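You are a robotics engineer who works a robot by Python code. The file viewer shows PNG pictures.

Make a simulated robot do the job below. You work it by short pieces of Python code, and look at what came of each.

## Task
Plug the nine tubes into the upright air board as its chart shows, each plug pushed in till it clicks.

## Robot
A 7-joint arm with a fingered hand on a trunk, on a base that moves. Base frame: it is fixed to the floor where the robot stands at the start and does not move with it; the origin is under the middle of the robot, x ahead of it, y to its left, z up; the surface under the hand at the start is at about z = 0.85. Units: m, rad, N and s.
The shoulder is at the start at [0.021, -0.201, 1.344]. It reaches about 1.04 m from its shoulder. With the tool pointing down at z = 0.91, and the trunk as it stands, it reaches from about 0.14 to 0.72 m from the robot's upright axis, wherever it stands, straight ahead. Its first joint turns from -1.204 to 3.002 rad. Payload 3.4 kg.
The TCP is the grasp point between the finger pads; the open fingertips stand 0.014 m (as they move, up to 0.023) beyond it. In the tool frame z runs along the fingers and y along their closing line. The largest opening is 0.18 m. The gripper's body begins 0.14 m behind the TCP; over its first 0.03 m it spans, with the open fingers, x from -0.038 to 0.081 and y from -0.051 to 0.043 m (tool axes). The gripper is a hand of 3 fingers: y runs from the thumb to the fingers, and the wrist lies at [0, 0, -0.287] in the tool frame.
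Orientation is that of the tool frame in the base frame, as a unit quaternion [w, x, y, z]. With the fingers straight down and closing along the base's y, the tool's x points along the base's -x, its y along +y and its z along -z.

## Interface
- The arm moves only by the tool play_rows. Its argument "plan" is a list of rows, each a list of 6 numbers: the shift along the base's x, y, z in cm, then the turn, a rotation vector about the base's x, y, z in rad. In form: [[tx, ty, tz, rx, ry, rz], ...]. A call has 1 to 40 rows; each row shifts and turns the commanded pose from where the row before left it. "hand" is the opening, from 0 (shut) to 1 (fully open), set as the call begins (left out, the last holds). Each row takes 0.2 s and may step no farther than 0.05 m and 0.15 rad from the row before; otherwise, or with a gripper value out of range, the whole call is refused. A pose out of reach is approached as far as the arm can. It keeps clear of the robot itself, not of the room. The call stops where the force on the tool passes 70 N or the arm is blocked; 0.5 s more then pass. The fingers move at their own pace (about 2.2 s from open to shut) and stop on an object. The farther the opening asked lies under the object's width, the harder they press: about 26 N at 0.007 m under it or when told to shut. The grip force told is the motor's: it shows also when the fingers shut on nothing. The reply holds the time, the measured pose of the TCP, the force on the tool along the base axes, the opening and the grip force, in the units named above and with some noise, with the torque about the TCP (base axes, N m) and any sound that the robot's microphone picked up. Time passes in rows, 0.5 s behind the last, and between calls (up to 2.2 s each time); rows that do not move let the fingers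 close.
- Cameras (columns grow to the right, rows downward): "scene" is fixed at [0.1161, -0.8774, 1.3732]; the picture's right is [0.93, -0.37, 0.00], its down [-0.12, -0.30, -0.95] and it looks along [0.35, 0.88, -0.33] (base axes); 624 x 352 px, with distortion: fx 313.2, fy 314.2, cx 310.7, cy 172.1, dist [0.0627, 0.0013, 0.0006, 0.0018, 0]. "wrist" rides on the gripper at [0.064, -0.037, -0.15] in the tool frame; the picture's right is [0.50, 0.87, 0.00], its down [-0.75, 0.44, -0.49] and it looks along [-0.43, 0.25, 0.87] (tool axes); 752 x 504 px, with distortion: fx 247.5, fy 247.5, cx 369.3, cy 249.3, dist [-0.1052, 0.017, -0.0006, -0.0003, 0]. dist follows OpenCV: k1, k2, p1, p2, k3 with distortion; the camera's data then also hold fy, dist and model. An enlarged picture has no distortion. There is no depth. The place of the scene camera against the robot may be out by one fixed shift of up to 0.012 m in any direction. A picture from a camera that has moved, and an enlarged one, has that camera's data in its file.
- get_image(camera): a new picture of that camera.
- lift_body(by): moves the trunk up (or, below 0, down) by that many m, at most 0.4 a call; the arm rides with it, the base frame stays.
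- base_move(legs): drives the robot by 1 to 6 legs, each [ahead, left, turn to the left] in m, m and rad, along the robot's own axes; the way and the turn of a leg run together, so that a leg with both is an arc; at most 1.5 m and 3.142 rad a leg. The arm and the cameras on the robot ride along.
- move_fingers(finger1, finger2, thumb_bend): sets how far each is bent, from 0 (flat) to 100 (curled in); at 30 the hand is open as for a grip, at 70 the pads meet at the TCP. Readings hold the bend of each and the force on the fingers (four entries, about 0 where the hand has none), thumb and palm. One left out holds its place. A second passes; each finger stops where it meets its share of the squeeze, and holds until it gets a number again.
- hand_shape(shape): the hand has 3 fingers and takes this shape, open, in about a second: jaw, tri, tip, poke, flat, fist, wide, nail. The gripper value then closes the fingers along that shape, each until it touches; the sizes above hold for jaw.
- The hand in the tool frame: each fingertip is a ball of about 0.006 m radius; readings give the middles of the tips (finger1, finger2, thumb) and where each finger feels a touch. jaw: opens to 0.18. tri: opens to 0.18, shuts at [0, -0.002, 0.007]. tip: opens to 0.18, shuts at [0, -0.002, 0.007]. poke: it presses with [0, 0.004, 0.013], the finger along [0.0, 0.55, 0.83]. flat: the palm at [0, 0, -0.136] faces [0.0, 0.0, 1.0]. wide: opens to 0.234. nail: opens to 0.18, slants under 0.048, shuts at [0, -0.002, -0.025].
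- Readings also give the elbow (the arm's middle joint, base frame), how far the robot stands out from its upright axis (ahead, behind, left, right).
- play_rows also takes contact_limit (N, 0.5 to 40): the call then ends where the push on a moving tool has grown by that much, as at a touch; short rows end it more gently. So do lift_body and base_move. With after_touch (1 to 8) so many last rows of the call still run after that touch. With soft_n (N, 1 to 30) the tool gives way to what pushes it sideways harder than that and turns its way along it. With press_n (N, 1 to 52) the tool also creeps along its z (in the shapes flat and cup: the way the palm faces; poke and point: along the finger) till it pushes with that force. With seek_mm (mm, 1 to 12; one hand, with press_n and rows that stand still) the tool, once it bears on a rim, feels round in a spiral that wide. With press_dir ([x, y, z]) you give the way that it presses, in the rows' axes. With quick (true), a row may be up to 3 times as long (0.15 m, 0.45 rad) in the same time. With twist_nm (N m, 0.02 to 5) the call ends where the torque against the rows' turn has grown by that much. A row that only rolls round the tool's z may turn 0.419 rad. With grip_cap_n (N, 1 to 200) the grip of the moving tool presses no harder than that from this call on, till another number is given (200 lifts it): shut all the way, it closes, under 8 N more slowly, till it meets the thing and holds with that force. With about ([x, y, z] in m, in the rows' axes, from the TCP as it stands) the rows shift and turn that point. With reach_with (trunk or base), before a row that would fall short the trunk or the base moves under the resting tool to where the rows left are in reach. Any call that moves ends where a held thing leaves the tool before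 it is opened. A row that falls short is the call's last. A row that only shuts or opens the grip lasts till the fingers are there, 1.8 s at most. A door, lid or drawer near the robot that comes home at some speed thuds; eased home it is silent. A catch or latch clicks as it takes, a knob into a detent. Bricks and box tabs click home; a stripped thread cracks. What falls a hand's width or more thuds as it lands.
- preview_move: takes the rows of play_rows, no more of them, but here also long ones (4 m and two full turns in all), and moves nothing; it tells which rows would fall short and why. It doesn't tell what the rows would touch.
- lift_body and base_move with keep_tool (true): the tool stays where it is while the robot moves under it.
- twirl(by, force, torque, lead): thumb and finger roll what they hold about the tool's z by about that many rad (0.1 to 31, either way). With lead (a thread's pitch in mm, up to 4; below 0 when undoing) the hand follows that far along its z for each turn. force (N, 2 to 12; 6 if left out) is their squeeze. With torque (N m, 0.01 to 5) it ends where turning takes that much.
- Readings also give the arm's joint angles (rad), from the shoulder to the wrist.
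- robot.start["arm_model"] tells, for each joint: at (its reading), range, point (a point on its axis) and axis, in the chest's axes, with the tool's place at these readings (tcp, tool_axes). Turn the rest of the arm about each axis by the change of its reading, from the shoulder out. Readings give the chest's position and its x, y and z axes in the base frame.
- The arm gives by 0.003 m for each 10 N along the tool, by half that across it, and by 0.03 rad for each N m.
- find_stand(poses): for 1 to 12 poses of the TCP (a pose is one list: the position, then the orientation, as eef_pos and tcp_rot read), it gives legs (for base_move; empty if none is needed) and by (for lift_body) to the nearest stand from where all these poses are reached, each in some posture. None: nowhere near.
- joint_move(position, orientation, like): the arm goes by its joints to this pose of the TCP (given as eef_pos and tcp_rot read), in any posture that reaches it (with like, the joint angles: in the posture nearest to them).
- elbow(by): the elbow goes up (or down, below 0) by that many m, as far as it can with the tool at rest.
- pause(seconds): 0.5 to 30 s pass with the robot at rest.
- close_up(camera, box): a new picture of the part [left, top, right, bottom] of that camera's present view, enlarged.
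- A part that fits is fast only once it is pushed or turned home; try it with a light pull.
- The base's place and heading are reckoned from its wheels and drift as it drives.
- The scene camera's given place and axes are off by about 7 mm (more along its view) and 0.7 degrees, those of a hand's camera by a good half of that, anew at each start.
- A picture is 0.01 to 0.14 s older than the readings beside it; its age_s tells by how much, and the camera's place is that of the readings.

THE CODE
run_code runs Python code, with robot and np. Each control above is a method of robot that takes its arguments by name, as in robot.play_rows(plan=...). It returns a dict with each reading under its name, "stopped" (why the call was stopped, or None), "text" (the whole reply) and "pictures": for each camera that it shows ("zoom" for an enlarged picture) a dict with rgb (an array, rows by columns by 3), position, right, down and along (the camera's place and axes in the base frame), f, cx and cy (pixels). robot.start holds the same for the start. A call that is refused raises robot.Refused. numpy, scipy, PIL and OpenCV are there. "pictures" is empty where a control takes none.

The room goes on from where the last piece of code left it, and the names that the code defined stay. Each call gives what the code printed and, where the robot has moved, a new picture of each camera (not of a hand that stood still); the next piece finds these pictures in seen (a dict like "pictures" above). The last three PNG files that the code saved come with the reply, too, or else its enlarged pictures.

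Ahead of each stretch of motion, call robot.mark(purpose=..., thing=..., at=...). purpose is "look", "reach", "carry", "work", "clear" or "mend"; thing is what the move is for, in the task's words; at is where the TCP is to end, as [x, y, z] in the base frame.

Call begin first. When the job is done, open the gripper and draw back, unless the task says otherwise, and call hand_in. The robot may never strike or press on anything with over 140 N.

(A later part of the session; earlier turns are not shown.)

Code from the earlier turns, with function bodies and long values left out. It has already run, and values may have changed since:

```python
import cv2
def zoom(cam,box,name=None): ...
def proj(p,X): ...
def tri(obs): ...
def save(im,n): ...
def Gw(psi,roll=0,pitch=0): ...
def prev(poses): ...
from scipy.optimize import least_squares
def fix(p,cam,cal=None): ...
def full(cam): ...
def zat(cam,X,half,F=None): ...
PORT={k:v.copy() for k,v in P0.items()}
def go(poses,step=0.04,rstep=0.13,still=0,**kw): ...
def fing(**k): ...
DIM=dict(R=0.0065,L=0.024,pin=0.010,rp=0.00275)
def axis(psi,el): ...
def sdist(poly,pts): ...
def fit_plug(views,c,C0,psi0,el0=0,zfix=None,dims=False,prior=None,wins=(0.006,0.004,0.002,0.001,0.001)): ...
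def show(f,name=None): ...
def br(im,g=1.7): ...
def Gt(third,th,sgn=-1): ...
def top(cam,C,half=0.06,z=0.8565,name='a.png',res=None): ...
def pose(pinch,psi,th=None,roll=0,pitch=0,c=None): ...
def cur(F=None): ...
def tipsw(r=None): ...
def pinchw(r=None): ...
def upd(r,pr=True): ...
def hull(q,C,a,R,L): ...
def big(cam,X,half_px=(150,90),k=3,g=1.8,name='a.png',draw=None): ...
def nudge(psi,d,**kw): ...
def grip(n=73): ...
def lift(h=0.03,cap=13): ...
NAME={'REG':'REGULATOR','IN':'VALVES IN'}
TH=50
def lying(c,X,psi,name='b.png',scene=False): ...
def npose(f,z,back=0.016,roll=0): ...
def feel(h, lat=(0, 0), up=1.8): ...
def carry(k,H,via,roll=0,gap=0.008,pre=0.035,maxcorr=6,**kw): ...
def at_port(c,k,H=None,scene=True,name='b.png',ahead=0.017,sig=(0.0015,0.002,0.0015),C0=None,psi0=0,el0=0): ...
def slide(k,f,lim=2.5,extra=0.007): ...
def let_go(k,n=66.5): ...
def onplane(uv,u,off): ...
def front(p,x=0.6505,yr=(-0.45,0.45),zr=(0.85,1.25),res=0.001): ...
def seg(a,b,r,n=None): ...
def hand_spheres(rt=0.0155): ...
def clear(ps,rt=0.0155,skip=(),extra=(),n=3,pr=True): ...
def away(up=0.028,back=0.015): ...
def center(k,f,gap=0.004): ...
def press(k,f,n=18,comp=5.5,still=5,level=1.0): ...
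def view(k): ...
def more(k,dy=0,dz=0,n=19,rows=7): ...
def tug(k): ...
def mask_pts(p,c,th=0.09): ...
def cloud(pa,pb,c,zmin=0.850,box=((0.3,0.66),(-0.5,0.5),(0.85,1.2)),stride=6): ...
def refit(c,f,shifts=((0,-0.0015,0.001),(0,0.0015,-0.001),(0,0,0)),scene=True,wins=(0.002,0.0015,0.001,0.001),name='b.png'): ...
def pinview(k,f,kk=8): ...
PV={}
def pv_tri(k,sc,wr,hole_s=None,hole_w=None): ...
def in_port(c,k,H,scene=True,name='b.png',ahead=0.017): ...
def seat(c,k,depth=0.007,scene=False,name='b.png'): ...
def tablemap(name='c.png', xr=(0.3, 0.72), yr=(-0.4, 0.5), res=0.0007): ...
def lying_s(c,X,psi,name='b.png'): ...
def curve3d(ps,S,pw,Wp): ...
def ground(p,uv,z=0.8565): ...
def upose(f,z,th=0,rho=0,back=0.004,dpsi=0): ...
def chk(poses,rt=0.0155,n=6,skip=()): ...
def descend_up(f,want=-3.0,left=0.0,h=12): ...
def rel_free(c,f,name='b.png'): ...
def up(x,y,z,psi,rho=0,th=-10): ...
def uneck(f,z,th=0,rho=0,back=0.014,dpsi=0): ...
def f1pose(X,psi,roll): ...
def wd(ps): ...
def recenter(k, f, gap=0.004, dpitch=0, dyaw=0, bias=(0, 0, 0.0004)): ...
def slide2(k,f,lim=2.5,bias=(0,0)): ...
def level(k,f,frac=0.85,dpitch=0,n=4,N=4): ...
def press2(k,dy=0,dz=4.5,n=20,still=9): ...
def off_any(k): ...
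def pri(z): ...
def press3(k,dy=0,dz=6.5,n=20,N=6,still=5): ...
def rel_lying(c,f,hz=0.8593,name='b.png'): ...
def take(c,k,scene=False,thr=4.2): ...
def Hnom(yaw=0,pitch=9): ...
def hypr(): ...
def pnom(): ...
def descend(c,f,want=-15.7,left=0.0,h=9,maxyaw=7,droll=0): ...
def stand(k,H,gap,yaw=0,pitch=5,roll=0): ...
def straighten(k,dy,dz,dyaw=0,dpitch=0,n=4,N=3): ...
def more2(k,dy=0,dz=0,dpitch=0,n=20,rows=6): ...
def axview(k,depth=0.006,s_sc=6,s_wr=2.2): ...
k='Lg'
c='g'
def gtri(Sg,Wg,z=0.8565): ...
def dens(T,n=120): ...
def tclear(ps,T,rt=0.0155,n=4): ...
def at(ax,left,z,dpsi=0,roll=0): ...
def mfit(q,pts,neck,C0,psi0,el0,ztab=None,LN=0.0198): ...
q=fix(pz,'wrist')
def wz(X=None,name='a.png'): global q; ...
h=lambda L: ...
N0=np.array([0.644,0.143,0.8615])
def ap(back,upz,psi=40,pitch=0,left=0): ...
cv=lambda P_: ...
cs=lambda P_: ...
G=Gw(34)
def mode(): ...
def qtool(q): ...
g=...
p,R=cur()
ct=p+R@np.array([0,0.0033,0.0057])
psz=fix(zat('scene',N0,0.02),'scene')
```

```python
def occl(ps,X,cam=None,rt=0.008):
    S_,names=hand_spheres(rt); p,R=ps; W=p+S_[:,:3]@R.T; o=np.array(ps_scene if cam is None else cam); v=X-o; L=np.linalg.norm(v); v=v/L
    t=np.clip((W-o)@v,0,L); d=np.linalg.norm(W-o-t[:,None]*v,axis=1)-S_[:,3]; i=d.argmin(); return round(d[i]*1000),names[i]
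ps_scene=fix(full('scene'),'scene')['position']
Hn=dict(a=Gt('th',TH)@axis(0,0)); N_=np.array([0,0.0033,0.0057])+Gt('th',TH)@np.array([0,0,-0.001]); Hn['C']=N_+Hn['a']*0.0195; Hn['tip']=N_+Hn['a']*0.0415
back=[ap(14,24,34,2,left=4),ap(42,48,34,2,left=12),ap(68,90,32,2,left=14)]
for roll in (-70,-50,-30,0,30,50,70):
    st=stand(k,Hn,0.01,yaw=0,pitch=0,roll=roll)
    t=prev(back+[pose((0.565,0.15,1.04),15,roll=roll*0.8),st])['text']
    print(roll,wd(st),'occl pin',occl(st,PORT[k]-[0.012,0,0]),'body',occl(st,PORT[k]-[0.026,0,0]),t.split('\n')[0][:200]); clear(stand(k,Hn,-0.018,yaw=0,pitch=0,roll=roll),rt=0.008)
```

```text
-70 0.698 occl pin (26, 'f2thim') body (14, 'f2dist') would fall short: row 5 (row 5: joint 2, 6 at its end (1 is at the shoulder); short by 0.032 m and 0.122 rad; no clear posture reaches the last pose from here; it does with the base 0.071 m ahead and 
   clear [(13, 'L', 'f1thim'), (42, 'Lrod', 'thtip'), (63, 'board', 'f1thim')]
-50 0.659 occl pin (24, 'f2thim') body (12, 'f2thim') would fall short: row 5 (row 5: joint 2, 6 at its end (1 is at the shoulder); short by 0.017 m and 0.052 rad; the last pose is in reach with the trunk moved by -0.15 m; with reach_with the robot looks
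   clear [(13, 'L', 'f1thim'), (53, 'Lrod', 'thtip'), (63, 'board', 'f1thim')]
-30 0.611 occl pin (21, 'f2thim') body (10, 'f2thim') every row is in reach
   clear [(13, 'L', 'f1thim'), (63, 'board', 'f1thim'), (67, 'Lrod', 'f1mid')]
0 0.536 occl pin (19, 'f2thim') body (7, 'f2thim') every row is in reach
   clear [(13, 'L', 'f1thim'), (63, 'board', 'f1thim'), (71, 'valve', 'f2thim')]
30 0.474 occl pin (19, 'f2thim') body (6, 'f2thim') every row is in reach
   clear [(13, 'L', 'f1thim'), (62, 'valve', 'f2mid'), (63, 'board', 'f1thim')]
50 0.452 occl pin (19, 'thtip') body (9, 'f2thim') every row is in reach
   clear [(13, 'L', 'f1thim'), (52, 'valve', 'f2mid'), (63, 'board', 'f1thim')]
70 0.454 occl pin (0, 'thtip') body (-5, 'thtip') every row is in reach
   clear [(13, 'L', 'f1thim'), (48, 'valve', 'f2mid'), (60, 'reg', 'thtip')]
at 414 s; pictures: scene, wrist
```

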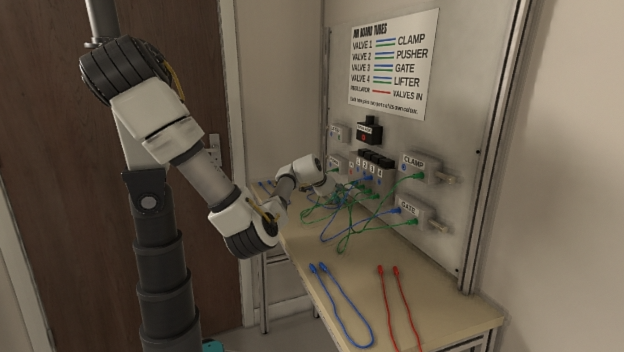

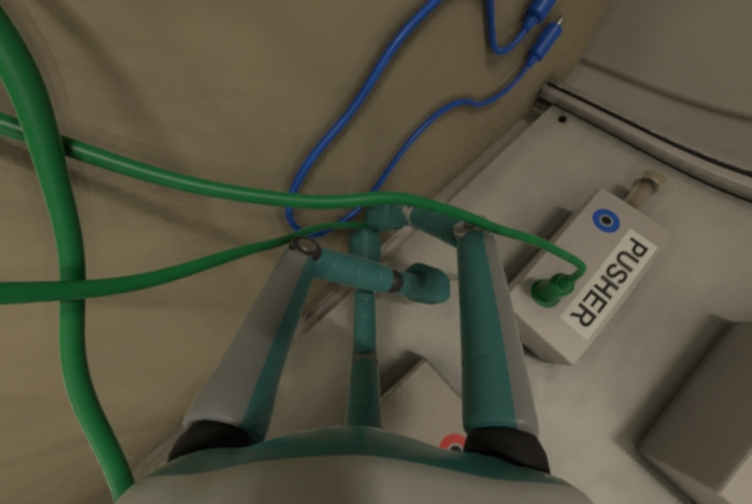

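```python
robot.mark(purpose='carry',thing='green tube plug to port '+NAME[k],at=[float(x) for x in PORT[k]-[0.04,0,0]])
p,R=cur()
P=[(p+[-0.002,-0.001,0.006],R),ap(14,24,34,2,left=7),ap(42,48,34,2,left=13),ap(62,84,32,2,left=15)]
if chk(P,rt=0.008):
    go(P,step=0.02,grip_cap_n=12); mode()
    wz(); big('scene',pnom(),(65,45),7,name='b.png',draw=list(tipsw()[:2]))
```

```text
min clearance per leg [13, 11, 8, 9]
   every row is in reach
t 416.0 stop None pos [0.5741, 0.1158, 0.9458] F [0.0, 0.2, 0.8] M [0.0, 0.0, -0.01] bend [70.0, 70.0, 100.0] ff [5.1, 4.3, 0.0, 0.0, 0.0, 0.0] grip 4.0
   extra {'touch': [[0.0032, 0.003, 0.0092], [-0.0025, 0.0026, 0.0076], None]}
   err mm [-1.   0.2 -0.5] deg [-0.43  0.17 -0.14] q [0.459, 0.265, -1.058, 1.969, 0.065, -1.248, 0.637]
   MODE ff [5.1, 4.3] sep 14.1 y 4.3 3.8 fw 1.0 up -2.5 lat 2.9
at 416 s; pictures: scene, wrist, a.png, b.png
```

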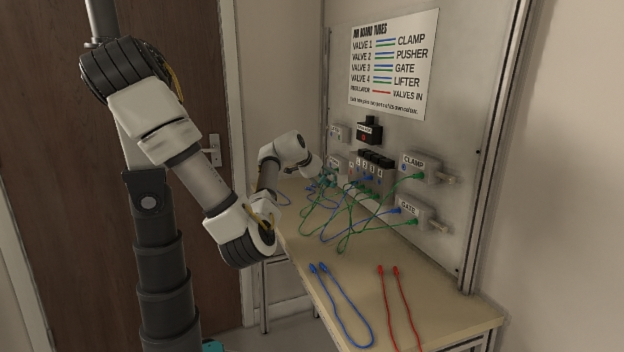

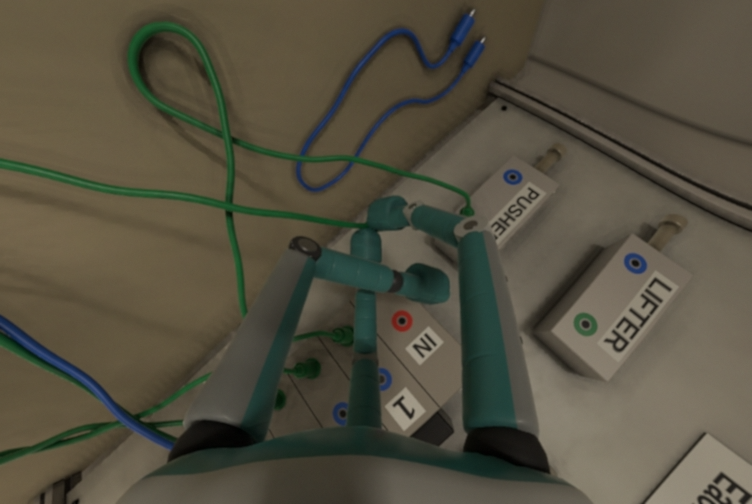

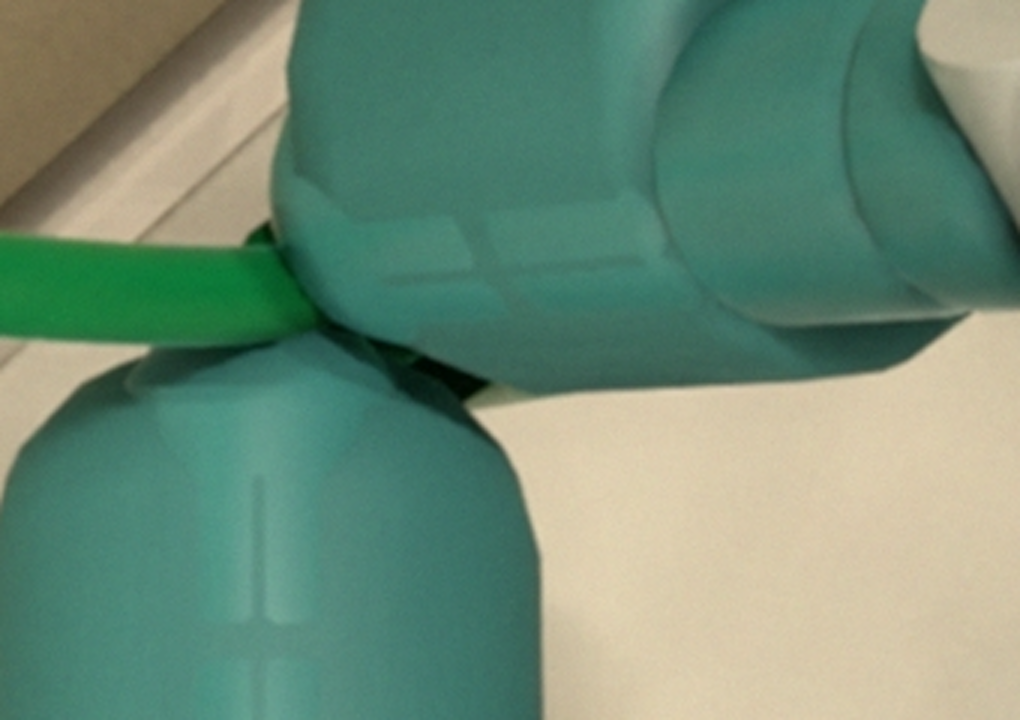

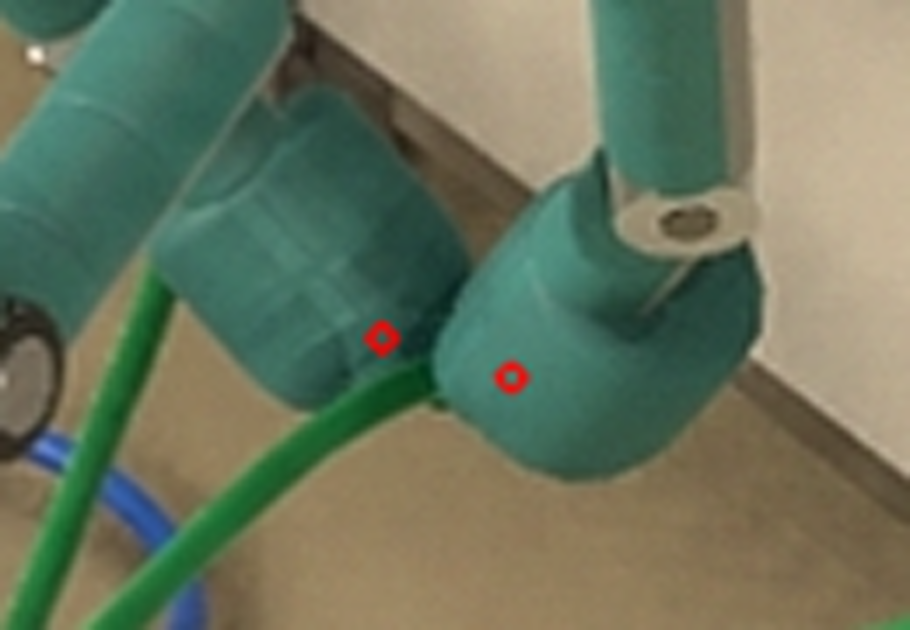

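```python
robot.mark(purpose='mend',thing='green plug for LIFTER: lay it flat for a sound pinch',at=[0.483,0.31,0.86])
P=[pose((0.555,0.15,0.985),48),pose((0.51,0.25,0.965),76),pose((0.485,0.315,0.895),90),pose((0.483,0.315,0.867),90)]
print([wd(x) for x in P])
if chk(P,rt=0.008):
    r=go(P,step=0.03); mode(); print(pinchw())
    wz(); top('wrist',(0.48,0.28),half=0.075,name='b.png')
```

```text
[0.458, 0.529, 0.609, 0.62]
   min clearance per leg [35, 38, 53, 63]
   every row is in reach
t 418.8 stop None pos [0.485, 0.3025, 0.8671] F [0.1, -1.3, -0.9] M [0.0, -0.01, -0.01] bend [70.0, 70.0, 100.0] ff [4.2, 3.8, 0.0, 0.1, 0.0, 0.0] grip 4.3
   extra {'touch': [[0.0035, 0.0028, 0.0071], [-0.0035, 0.0034, 0.007], None]}
   err mm [ 1.8 -1.6  1.1] deg [ 0.46 -0.05 -0.14] q [0.764, 0.159, -1.309, 1.564, 1.093, -0.805, -0.426]
   MODE ff [4.2, 3.8] sep 14.1 y 4.3 3.8 fw 0.2 up -1.4 lat 3.5
[0.4854 0.3106 0.8664]
at 419 s; pictures: scene, wrist, a.png, b.png
```

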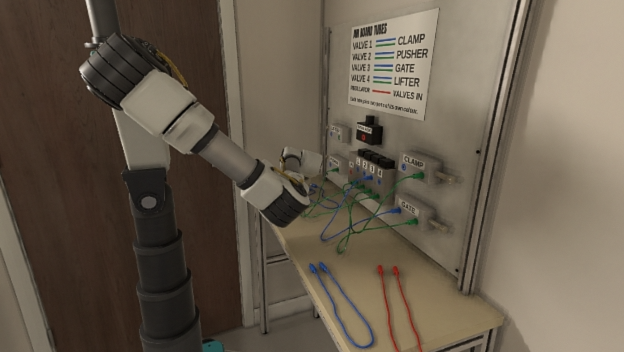

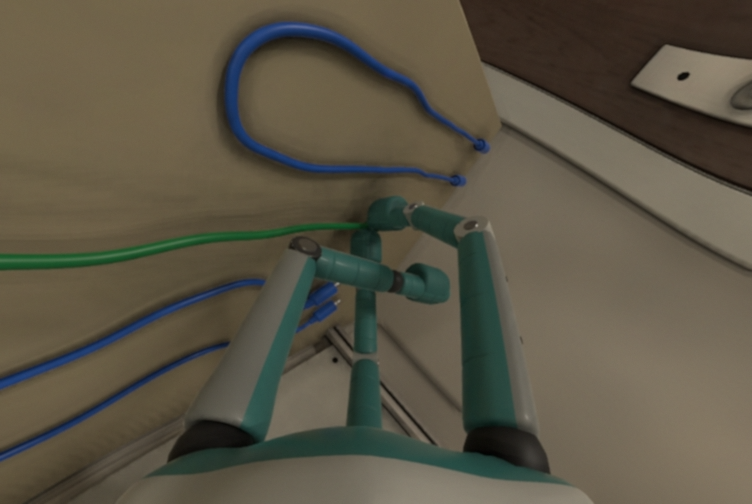

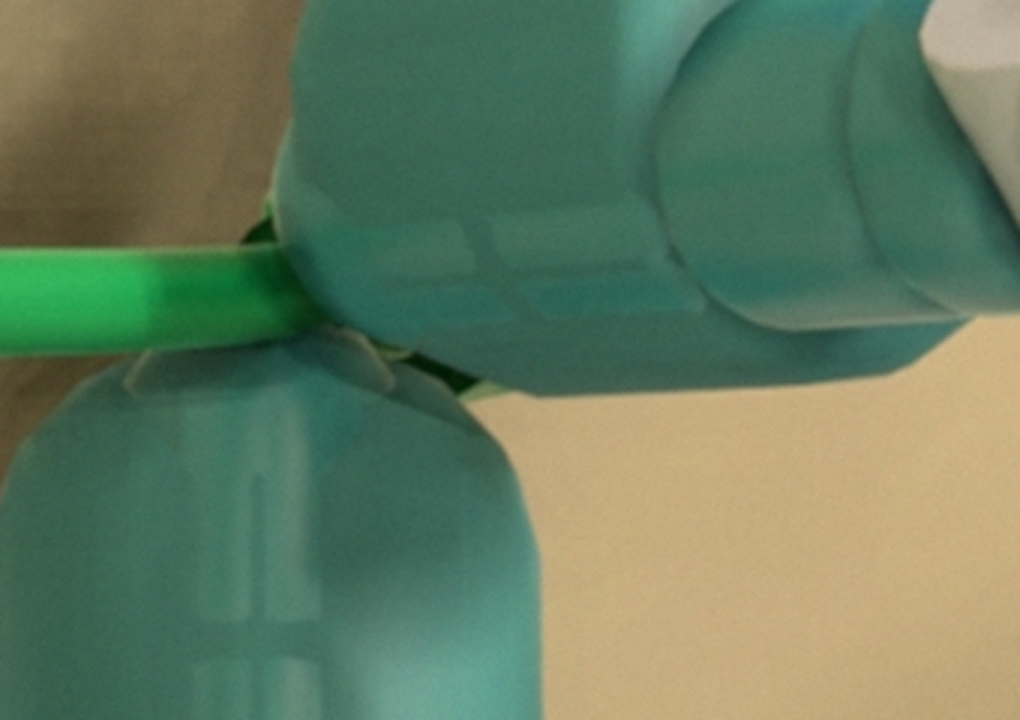

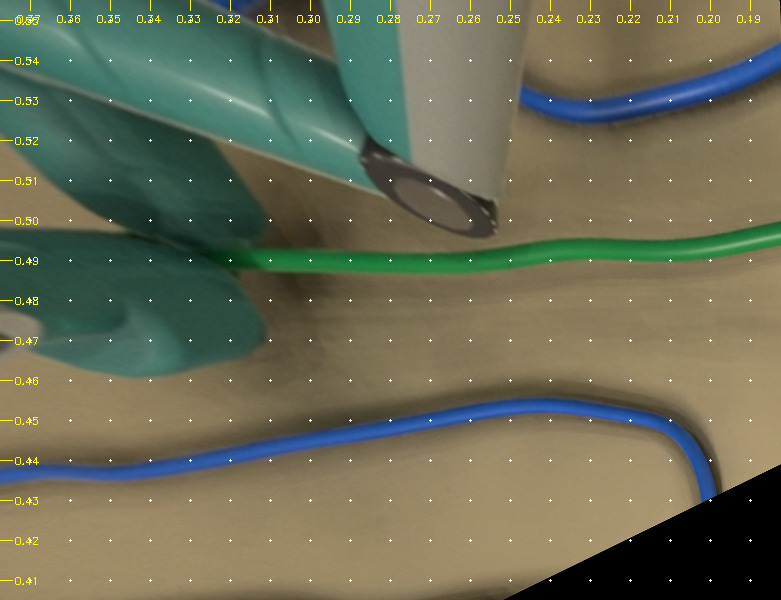

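```python
upd(robot.play_rows(plan=[[0,0,-0.35,0,0,0],[0,0,-0.25,0,0,0]])); fing(finger1=66.5,finger2=66.5)
print(pnom()); f=lying('g',(0.484,0.332),92); wz()
```

```text
t 419.5 stop None pos [0.4843, 0.304, 0.8628] F [-0.2, 1.3, -0.1] M [0.04, 0.0, -0.05] bend [70.0, 70.0, 100.0] ff [4.4, 4.1, 0.0, 0.0, 0.0, 0.0] grip 4.5
   extra {'touch': [[0.0029, 0.0036, 0.0078], [-0.0034, 0.0037, 0.0082], None]}
t 420.5 stop None pos [0.4838, 0.3031, 0.8598] F [-0.07, 0.12, 0.04] M [0.03, 0.04, -0.01] bend [66.0, 66.0, 100.0] ff [0.1, 0.1, 0.1, 0.1, 0.0, 0.1] grip 0.1
[0.4845 0.3128 0.8634]
C [0.4837 0.3098 0.8565] psi 89.1 el 0.0 R 6.40 L 24.00 n [95] inl 95 sd [0.03 0.08 0.02] [0.2 0.1]
pinch rel to plug [ 3.1 -0.6  7. ]
at 422 s; pictures: scene, wrist, b.png, a.png
```

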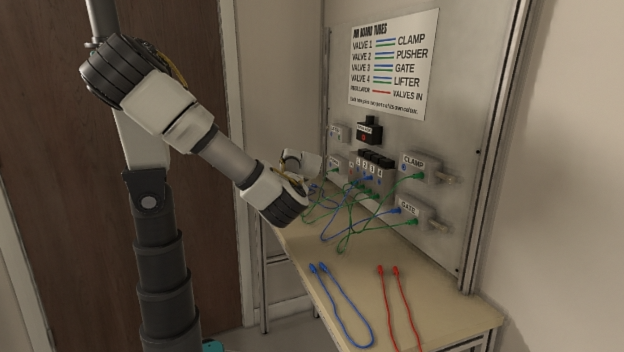

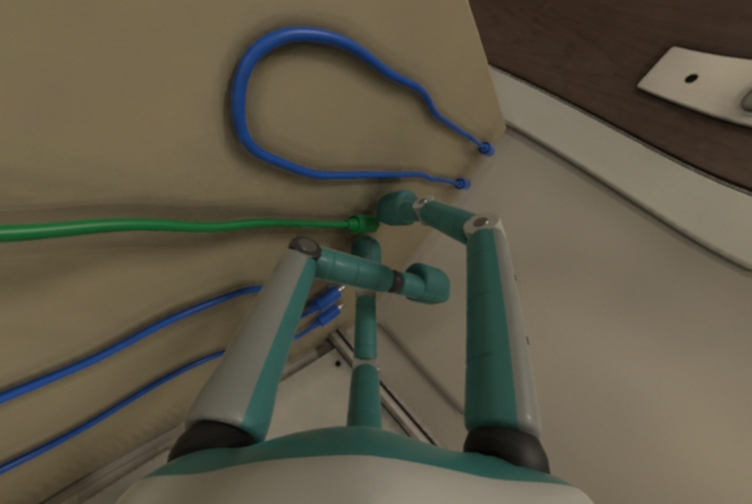

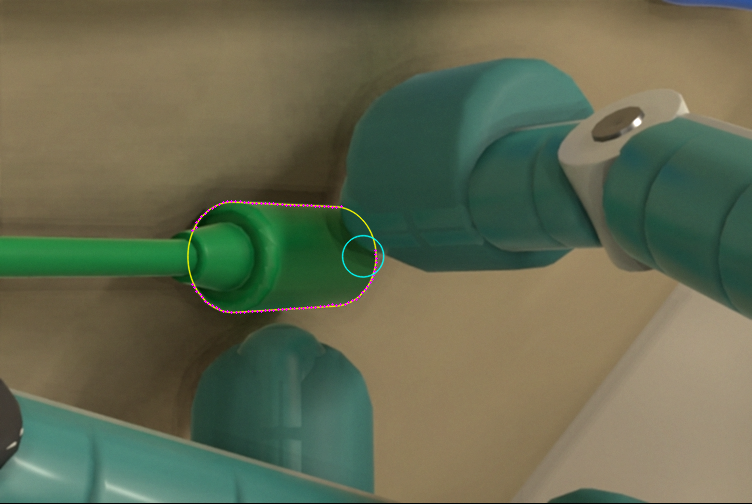

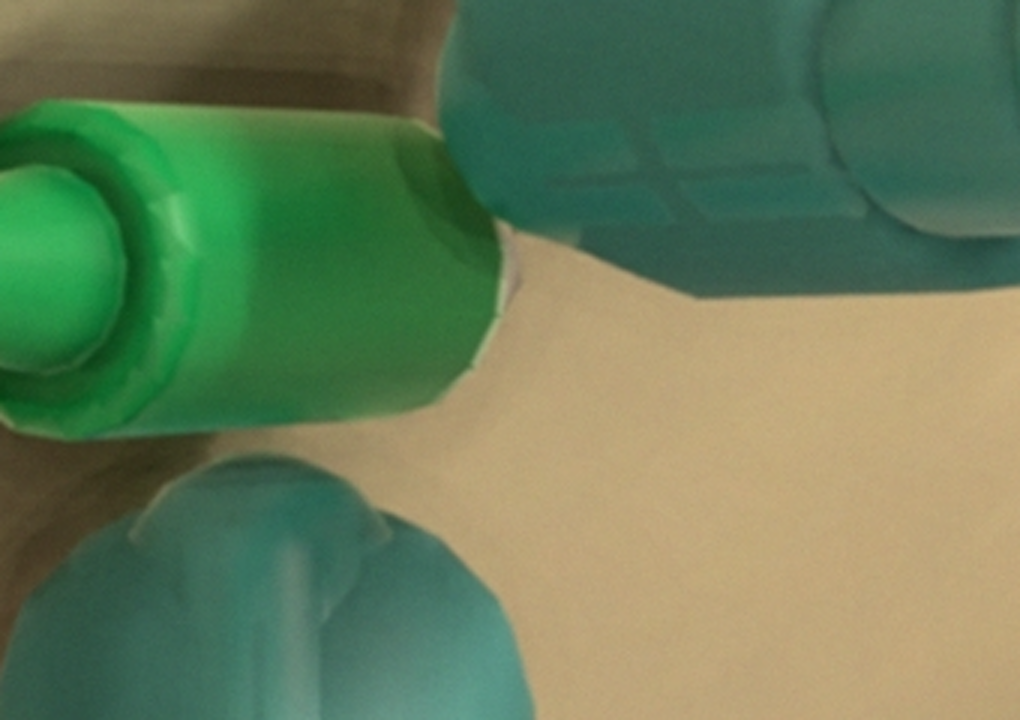

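```python
pz=zat('wrist',f['C'],0.025)
g=fit_plug([(pz,'wrist')],'g',f['C'],f['psi'],prior=lambda z:[z[4]/0.005]); show(g)
robot.mark(purpose='reach',thing='green plug for LIFTER',at=[0.484,0.285,0.857])
G=Gw(f['psi']); e=G.T@(pnom()-f['C'])*1000; d=G@np.array([-17.8-e[0],-e[1],0])/10
upd(robot.play_rows(plan=[[float(d[0])/2,float(d[1])/2,0,0,0,0]]*2))
f=lying('g',f['C'][:2],f['psi']); e=G.T@(pnom()-f['C'])*1000; l=G@np.array([-17.8-e[0],-e[1],0])
feel(e[2]-0.5,lat=(l[0],l[1])); print(pnom()); f=lying('g',f['C'][:2],f['psi']); print(G.T@(pnom()-f['C'])*1000)
pz=zat('wrist',f['C'],0.025)
g=fit_plug([(pz,'wrist')],'g',f['C'],f['psi'],prior=lambda z:[z[4]/0.005]); show(g)
def wz(X=None,name='a.png'):
    global q
    pz=zoom('wrist',[316,183,441,267]); q=fix(pz,'wrist')
    save(cv2.resize(br(q['rgb'],2.0)[130:370,200:540],None,fx=3,fy=3,interpolation=cv2.INTER_CUBIC),name)
cv=lambda P_: (np.array(P_,float)+0.5)/3-0.5+[200,130]
wz()
```

```text
C [0.4843 0.3066 0.8568] psi 88.8 el -0.0 R 6.40 L 24.00 n [99] inl 99 sd [0.2  0.44 0.24] [0.3 0.2]
t 422.4 stop None pos [0.4833, 0.2827, 0.8606] F [-0.5, 0.2, 0.3] M [0.03, 0.01, 0.02] bend [66.0, 66.0, 100.0] ff [0.1, 0.0, 0.0, 0.0, 0.0, 0.1] grip 0.1
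C [0.4848 0.306  0.8565] psi 89.8 el 0.0 R 6.39 L 24.00 n [73] inl 61 sd [0.05 0.09 0.02] [0.3 0.1]
pinch rel to plug [-13.6   1.7   6. ]
t 425.7 stop stopped in row 12: the held thing left the tool; the commanded pose is now the measured one pos [0.4842, 0.2789, 0.8563] F [0.3, 1.2, 0.4] M [0.02, 0.02, -0.04] bend [66.0, 66.0, 100.0] ff [0.0, 0.0, 0.0, 0.1, 0.1, 0.0] grip 0.0
   extra {'a touch in row 8; it went on from row 12': '', 'stopped in row 12': 'the held thing left the tool; the commanded pose is now the measured one'}
   tips [[0.0135, 0.0077, 0.0071], [-0.0146, 0.0069, 0.0078]] [0.8579 0.8569]
[0.4835 0.2896 0.858 ]
C [0.4839 0.3056 0.8565] psi 90.3 el -0.0 R 6.39 L 24.00 n [75] inl 68 sd [0.05 0.1  0.02] [0.3 0.1]
pinch rel to plug [-16.1  -0.1   0.9]
[-15.9952   0.112    1.4616]
C [0.4845 0.3072 0.8558] psi 90.5 el 0.2 R 6.40 L 24.00 n [74] inl 70 sd [0.27 0.65 0.29] [0.3 0.3]
at 426 s; pictures: scene, wrist, b.png, a.png
```

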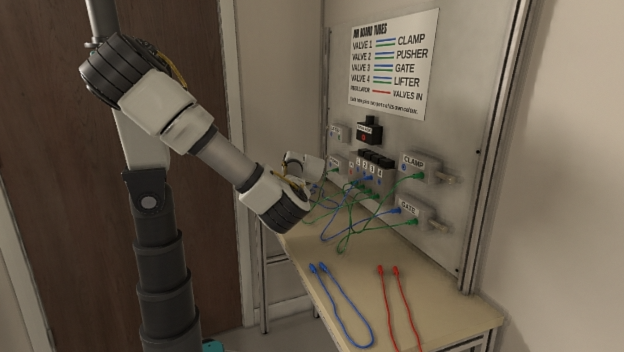

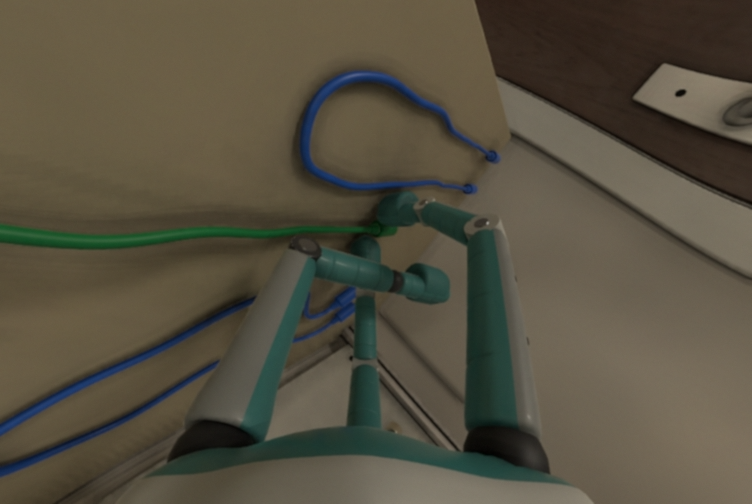

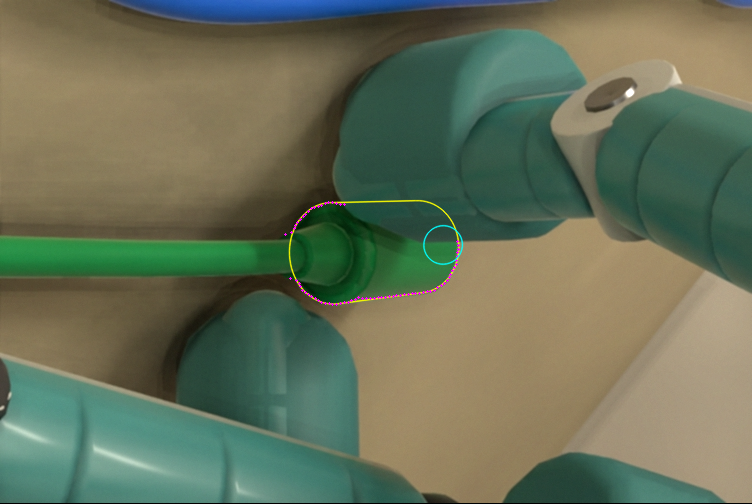

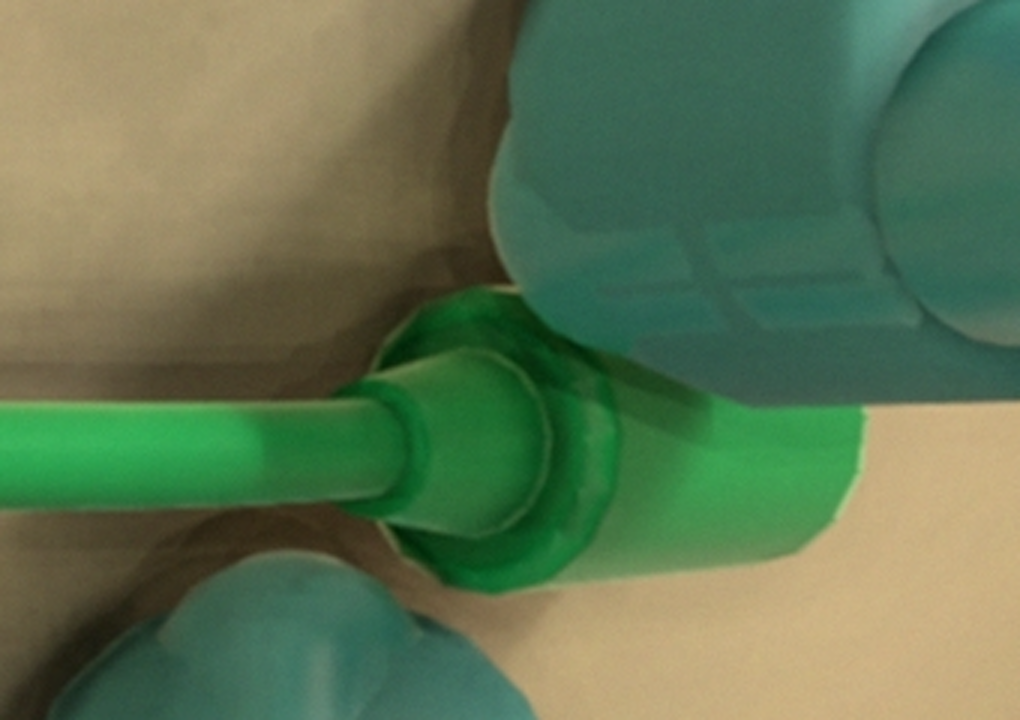

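```python
REFIMG=q
grip(73); mode()
robot.mark(purpose='carry',thing='green tube plug to port '+NAME[k],at=[float(x) for x in PORT[k]-[0.04,0,0]])
lift(0.025,cap=12); mode(); wz()
```

```text
t 426.6 stop None pos [0.484, 0.2795, 0.8588] F [-0.07, 0.48, 1.85] M [-0.02, -0.01, 0.03] bend [69.0, 69.0, 100.0] ff [6.3, 5.0, 0.0, 0.1, 0.1, 0.0] grip 5.6
   extra {'touch': [[0.0069, 0.0038, 0.0124], [-0.0068, 0.0056, 0.0119], None]}
   tips [[0.0083, 0.0038, 0.0064], [-0.0099, 0.0027, 0.0055]] [0.8574 0.8572]
   MODE ff [6.3, 5.0] sep 18.3 y 3.8 2.7 fw 5.7 up -2.9 lat 6.8
t 427.9 stop None pos [0.485, 0.2778, 0.8814] F [0.5, -0.2, -0.3] M [-0.01, -0.02, 0.03] bend [70.0, 70.0, 100.0] ff [4.6, 4.3, 0.0, 0.0, 0.0, 0.1] grip 4.7
   extra {'touch': [[0.0067, 0.0029, 0.0108], [-0.0058, 0.0044, 0.0109], None]}
   tips [[0.0092, 0.0014, 0.006], [-0.0098, 0.0023, 0.0047]]
   MODE ff [4.6, 4.3] sep 19.1 y 1.4 2.3 fw 5.4 up -2.2 lat 6.2
at 428 s; pictures: scene, wrist, a.png
```

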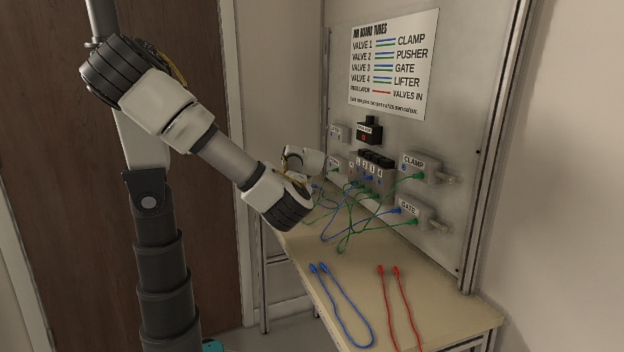

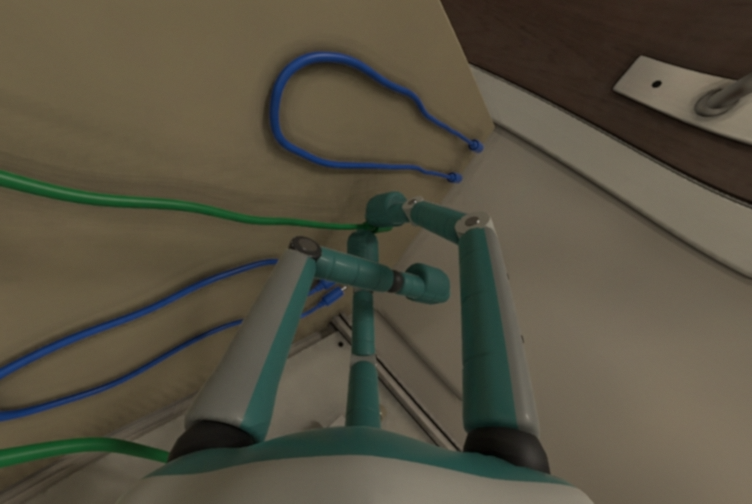

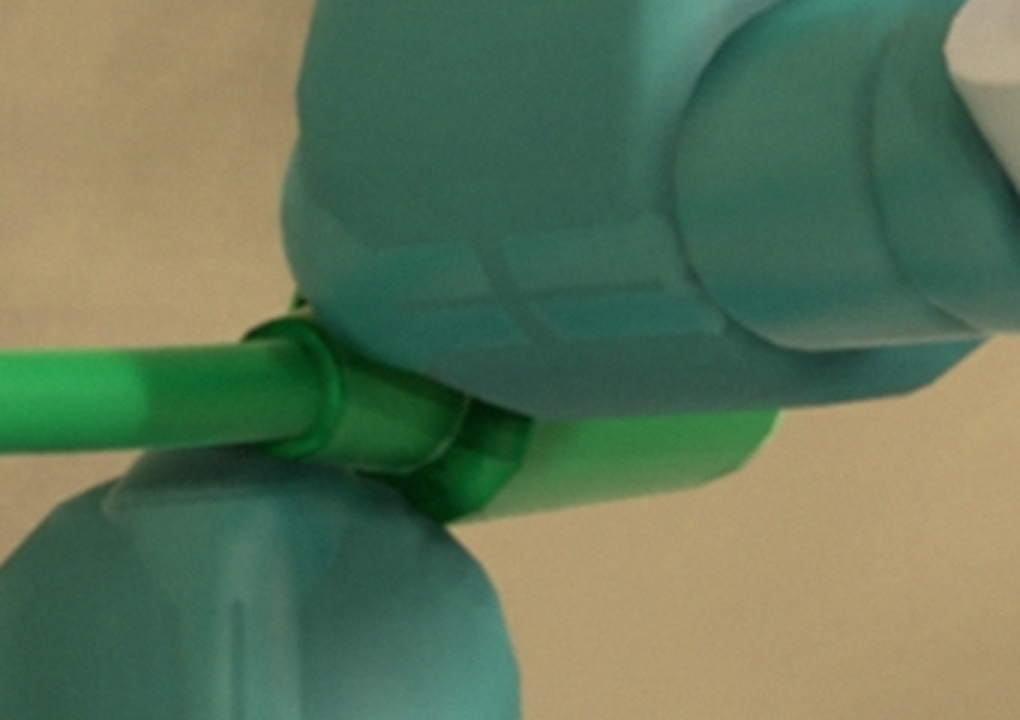

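```python
grip(73); mode(); wz()
```

```text
t 428.8 stop None pos [0.4853, 0.2776, 0.8813] F [0.19, -0.41, -0.19] M [0.0, -0.02, 0.01] bend [69.0, 69.0, 100.0] ff [6.6, 6.3, 0.0, 0.1, 0.0, 0.1] grip 5.8
   extra {'touch': [[0.006, 0.0061, 0.0122], [-0.0043, 0.0075, 0.0105], None]}
   tips [[0.0096, 0.0035, 0.0058], [-0.008, 0.0042, 0.0057]] [0.8797 0.8803]
   MODE ff [6.6, 6.3] sep 17.6 y 3.5 4.2 fw 6.2 up -1.3 lat 5.2
at 429 s; pictures: scene, wrist, a.png
```

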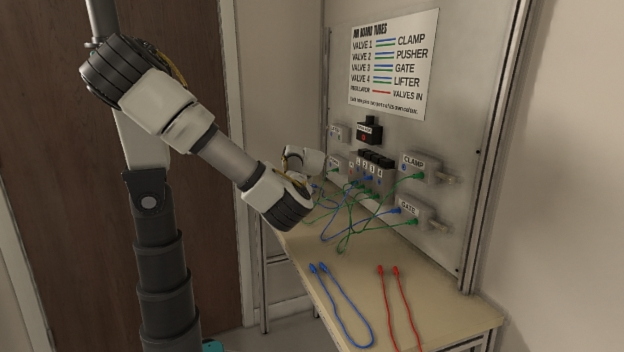

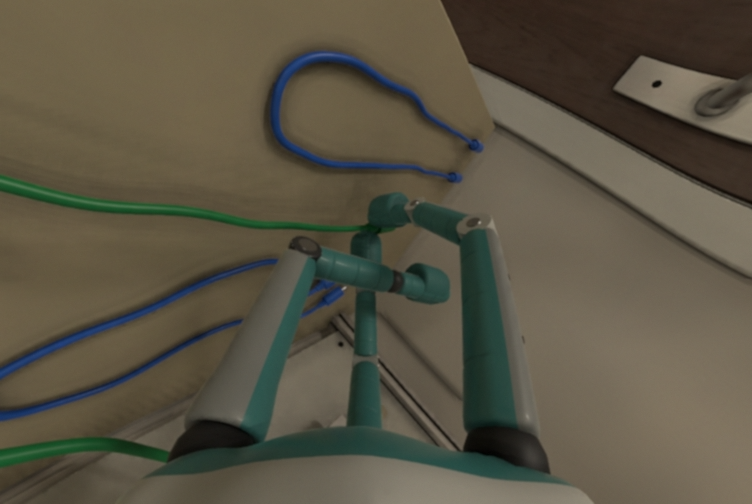

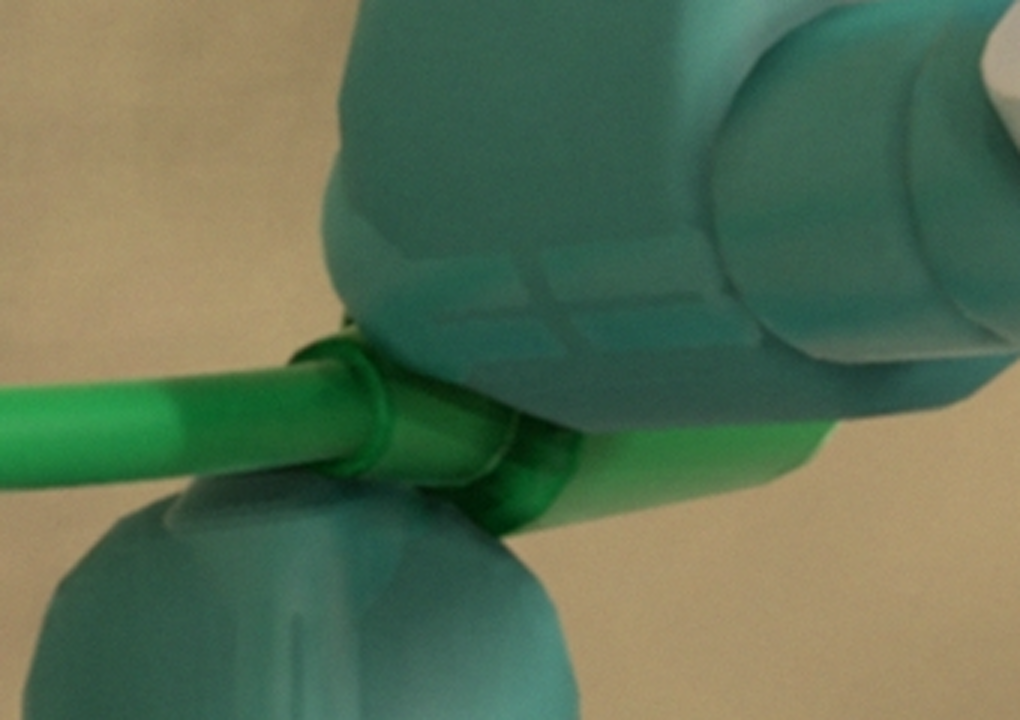

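```python
H=Hnom(2,5)
st=stand(k,H,0.010,yaw=-2,pitch=4); pr=stand(k,H,0.038,yaw=3,pitch=2)
P=[pose((0.50,0.27,0.96),78,pitch=-3),pose((0.538,0.23,1.06),40,pitch=-3),pr,st]
print([wd(x) for x in P])
if chk(P,rt=0.0095):
    go(P,step=0.03,still=1); mode()
    f=at_port(c,k,H); pinview(k,f); wz(name='c.png')
```

```text
[0.537, 0.451, 0.511, 0.551]
   min clearance per leg [53, 68, 65, 37]
   every row is in reach
t 432.6 stop None pos [0.5919, 0.2001, 1.1075] F [0.5, -0.7, 0.0] M [0.03, 0.01, 0.01] bend [69.0, 69.0, 100.0] ff [6.6, 6.2, 0.1, 0.2, 0.1, 0.1] grip 6.3
   extra {'touch': [[0.0074, 0.0062, 0.012], [-0.0042, 0.0077, 0.0111], None]}
   err mm [-1.7  3.8  0.9] deg [-0.11  0.06  0.13] q [0.73, -0.312, -1.058, 1.63, -0.244, -1.88, 1.019]
   MODE ff [6.6, 6.2] sep 18.0 y 3.5 6.1 fw 6.0 up -2.2 lat 5.8
   view offset mm [0.  2.5 0.9] ['Lb', 'Pg', 'Pb', 'REG']
C [0.6166 0.2017 1.1044] psi 11.6 el 5.2 R 6.40 L 24.00 n [25, 40] inl 54 sd [0.06 0.15 0.13] [1.  0.9]
   neck rel to pinch [ 0.9 -1.1 -3.7] tip - port mm [-11.5   8.7   2.7]
split at 720
at 433 s; pictures: scene, wrist, b.png, a.png, c.png
```

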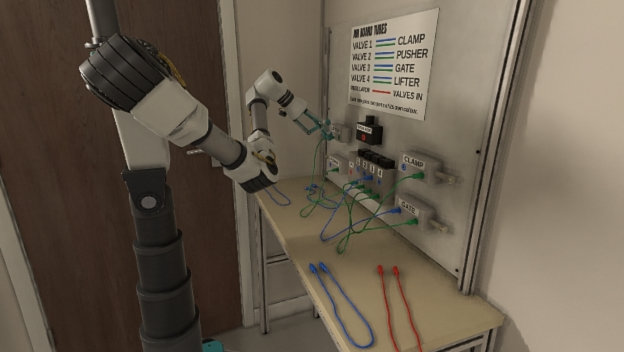

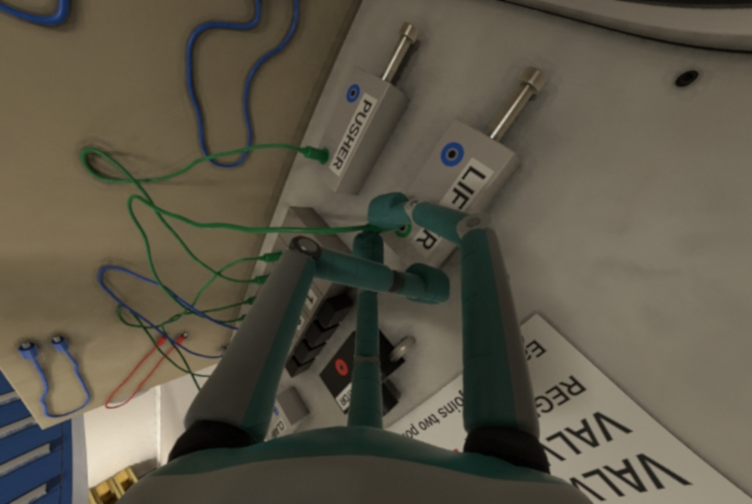

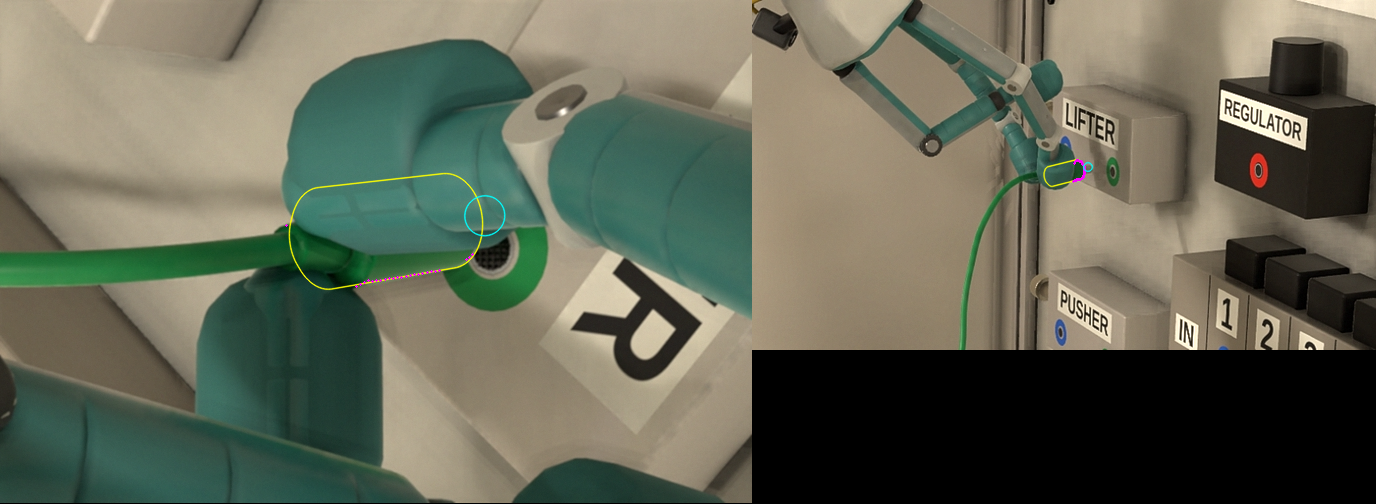

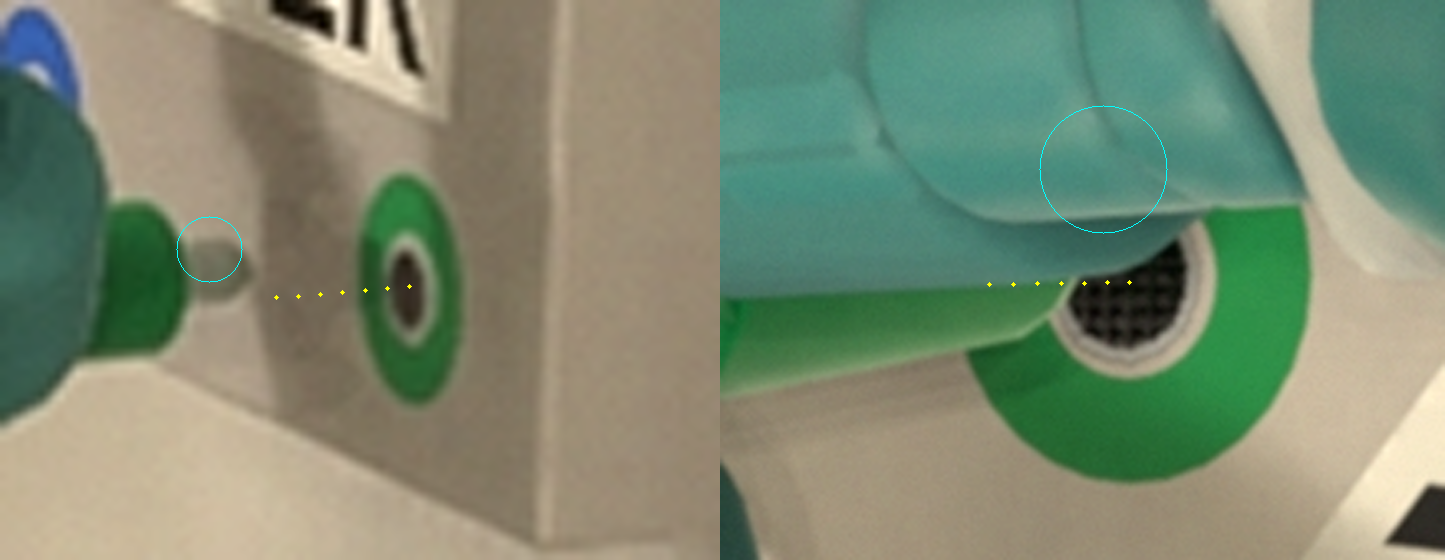

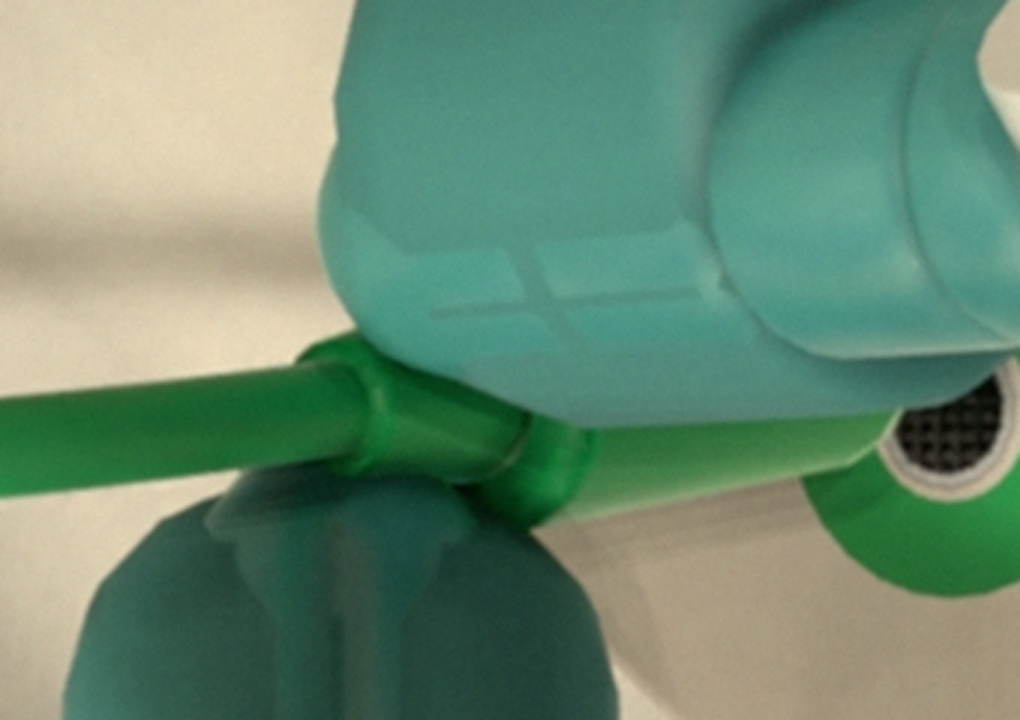

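```python
def pfit(k,f,pin_s,sil_s,sil_w,neck_c,hole_s,hole_w,pin_w=None,extra_c=(),w_sil=1.0):
    # hand-picked points in the pinview sheet (a.png) and the fixed wrist crop (c.png)
    P_={}
    for cam,hl,off in (('scene',hole_s,0),('wrist',hole_w,720)):
        p,u0,v0,s=PV[cam]; T=lambda uv,s=s,u0=u0,v0=v0,off=off:(np.array(uv,float)-[off,0]+0.5)/s-0.5+[u0,v0]
        p=dict(p); sh=np.zeros(3)
        if hl is not None:
            e=T(hl)-proj(p,PORT[k])[0]; dist=(PORT[k]-p['position'])@p['along']
            sh=-(e[0]*p['right']+e[1]*p['down'])*dist/p['f']; p['position']=p['position']+sh
        P_[cam]=(p,T,sh)
    ps_,Ts,_=P_['scene']; pw_,Tw,shw=P_['wrist']; qc=dict(q); qc['position']=q['position']-f['d']+shw
    ms=ps_['f']/((PORT[k]-ps_['position'])@ps_['along'])/1000; mw=pw_['f']/((PORT[k]-pw_['position'])@pw_['along'])/1000
    def res(z):
        a=axis(z[3],z[4]); C=z[:3]; o=[]
        if len(sil_s): o+=list(sdist(hull(ps_,C,a,DIM['R'],DIM['L']),Ts(sil_s))/ms/0.35*w_sil)
        if len(sil_w): o+=list(sdist(hull(pw_,C,a,DIM['R'],DIM['L']),Tw(sil_w))/mw/0.2)
        if len(extra_c): o+=list(sdist(hull(qc,C,a,DIM['R'],DIM['L']),cv(extra_c))/mw/0.2)
        B=C+a*(0.022-DIM['rp'])
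        if pin_s is not None: o+=list((proj(ps_,B)[0]-Ts(pin_s))/ms/np.array([0.4,0.2]))
        if pin_w is not None: o+=list((proj(pw_,B)[0]-Tw(pin_w))/mw/0.3)
        if neck_c is not None: o+=list((proj(qc,C-a*0.0198)[0]-cv(neck_c))/mw/0.3)
        o+=list((C-f['C'])/0.005)
        return np.array(o)
    o=least_squares(res,np.r_[f['C'],np.radians([f['psi'],f['el']])],x_scale=[1e-3]*3+[0.05]*2); z=o.x; a=axis(z[3],z[4])
    g=dict(f); g.update(C=z[:3],psi=np.degrees(z[3]),el=np.degrees(z[4]),a=a,tip=z[:3]+a*0.022,d=f['d']-shw)
    p,R=cur(); p=p-g['d']; g['H']=dict(tip=R.T@(g['tip']-p),a=R.T@a,C=R.T@(g['C']-p))
    print('   res',o.fun[:-3].round(1)); print('   psi %.1f el %.1f'%(g['psi'],g['el']),'ball - port',((g['tip']-a*DIM['rp']-PORT[k])*1000).round(1),'neck(17)-pinch',((R@Gt('th',TH)).T@(g['C']-a*0.017-pinchw()+g['d'])*1000).round(1))
    return g
g=pfit(k,f,(219,271),[(108,204),(135,200),(165,218),(185,260),(188,300),(175,340),(150,355),(95,358)],[(722,396),(850,372),(1020,337),(1050,316),(1072,283)],(335,405),(408,290),(1128,290),extra_c=[(545,526)])
```

```text
res [-0.1  0.1  0.1  0.5  0.6  0.3 -0.8 -1.6 -0.3  0.   0.2 -0.2 -1.   0.   0.3 -0.2 -0.  -0. ]
   psi 7.3 el -0.1 ball - port [-13.4   7.3   1.1] neck(17)-pinch [ 0.8  0.5 -1.6]
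at 433 s; pictures: none, as the robot has not moved
```

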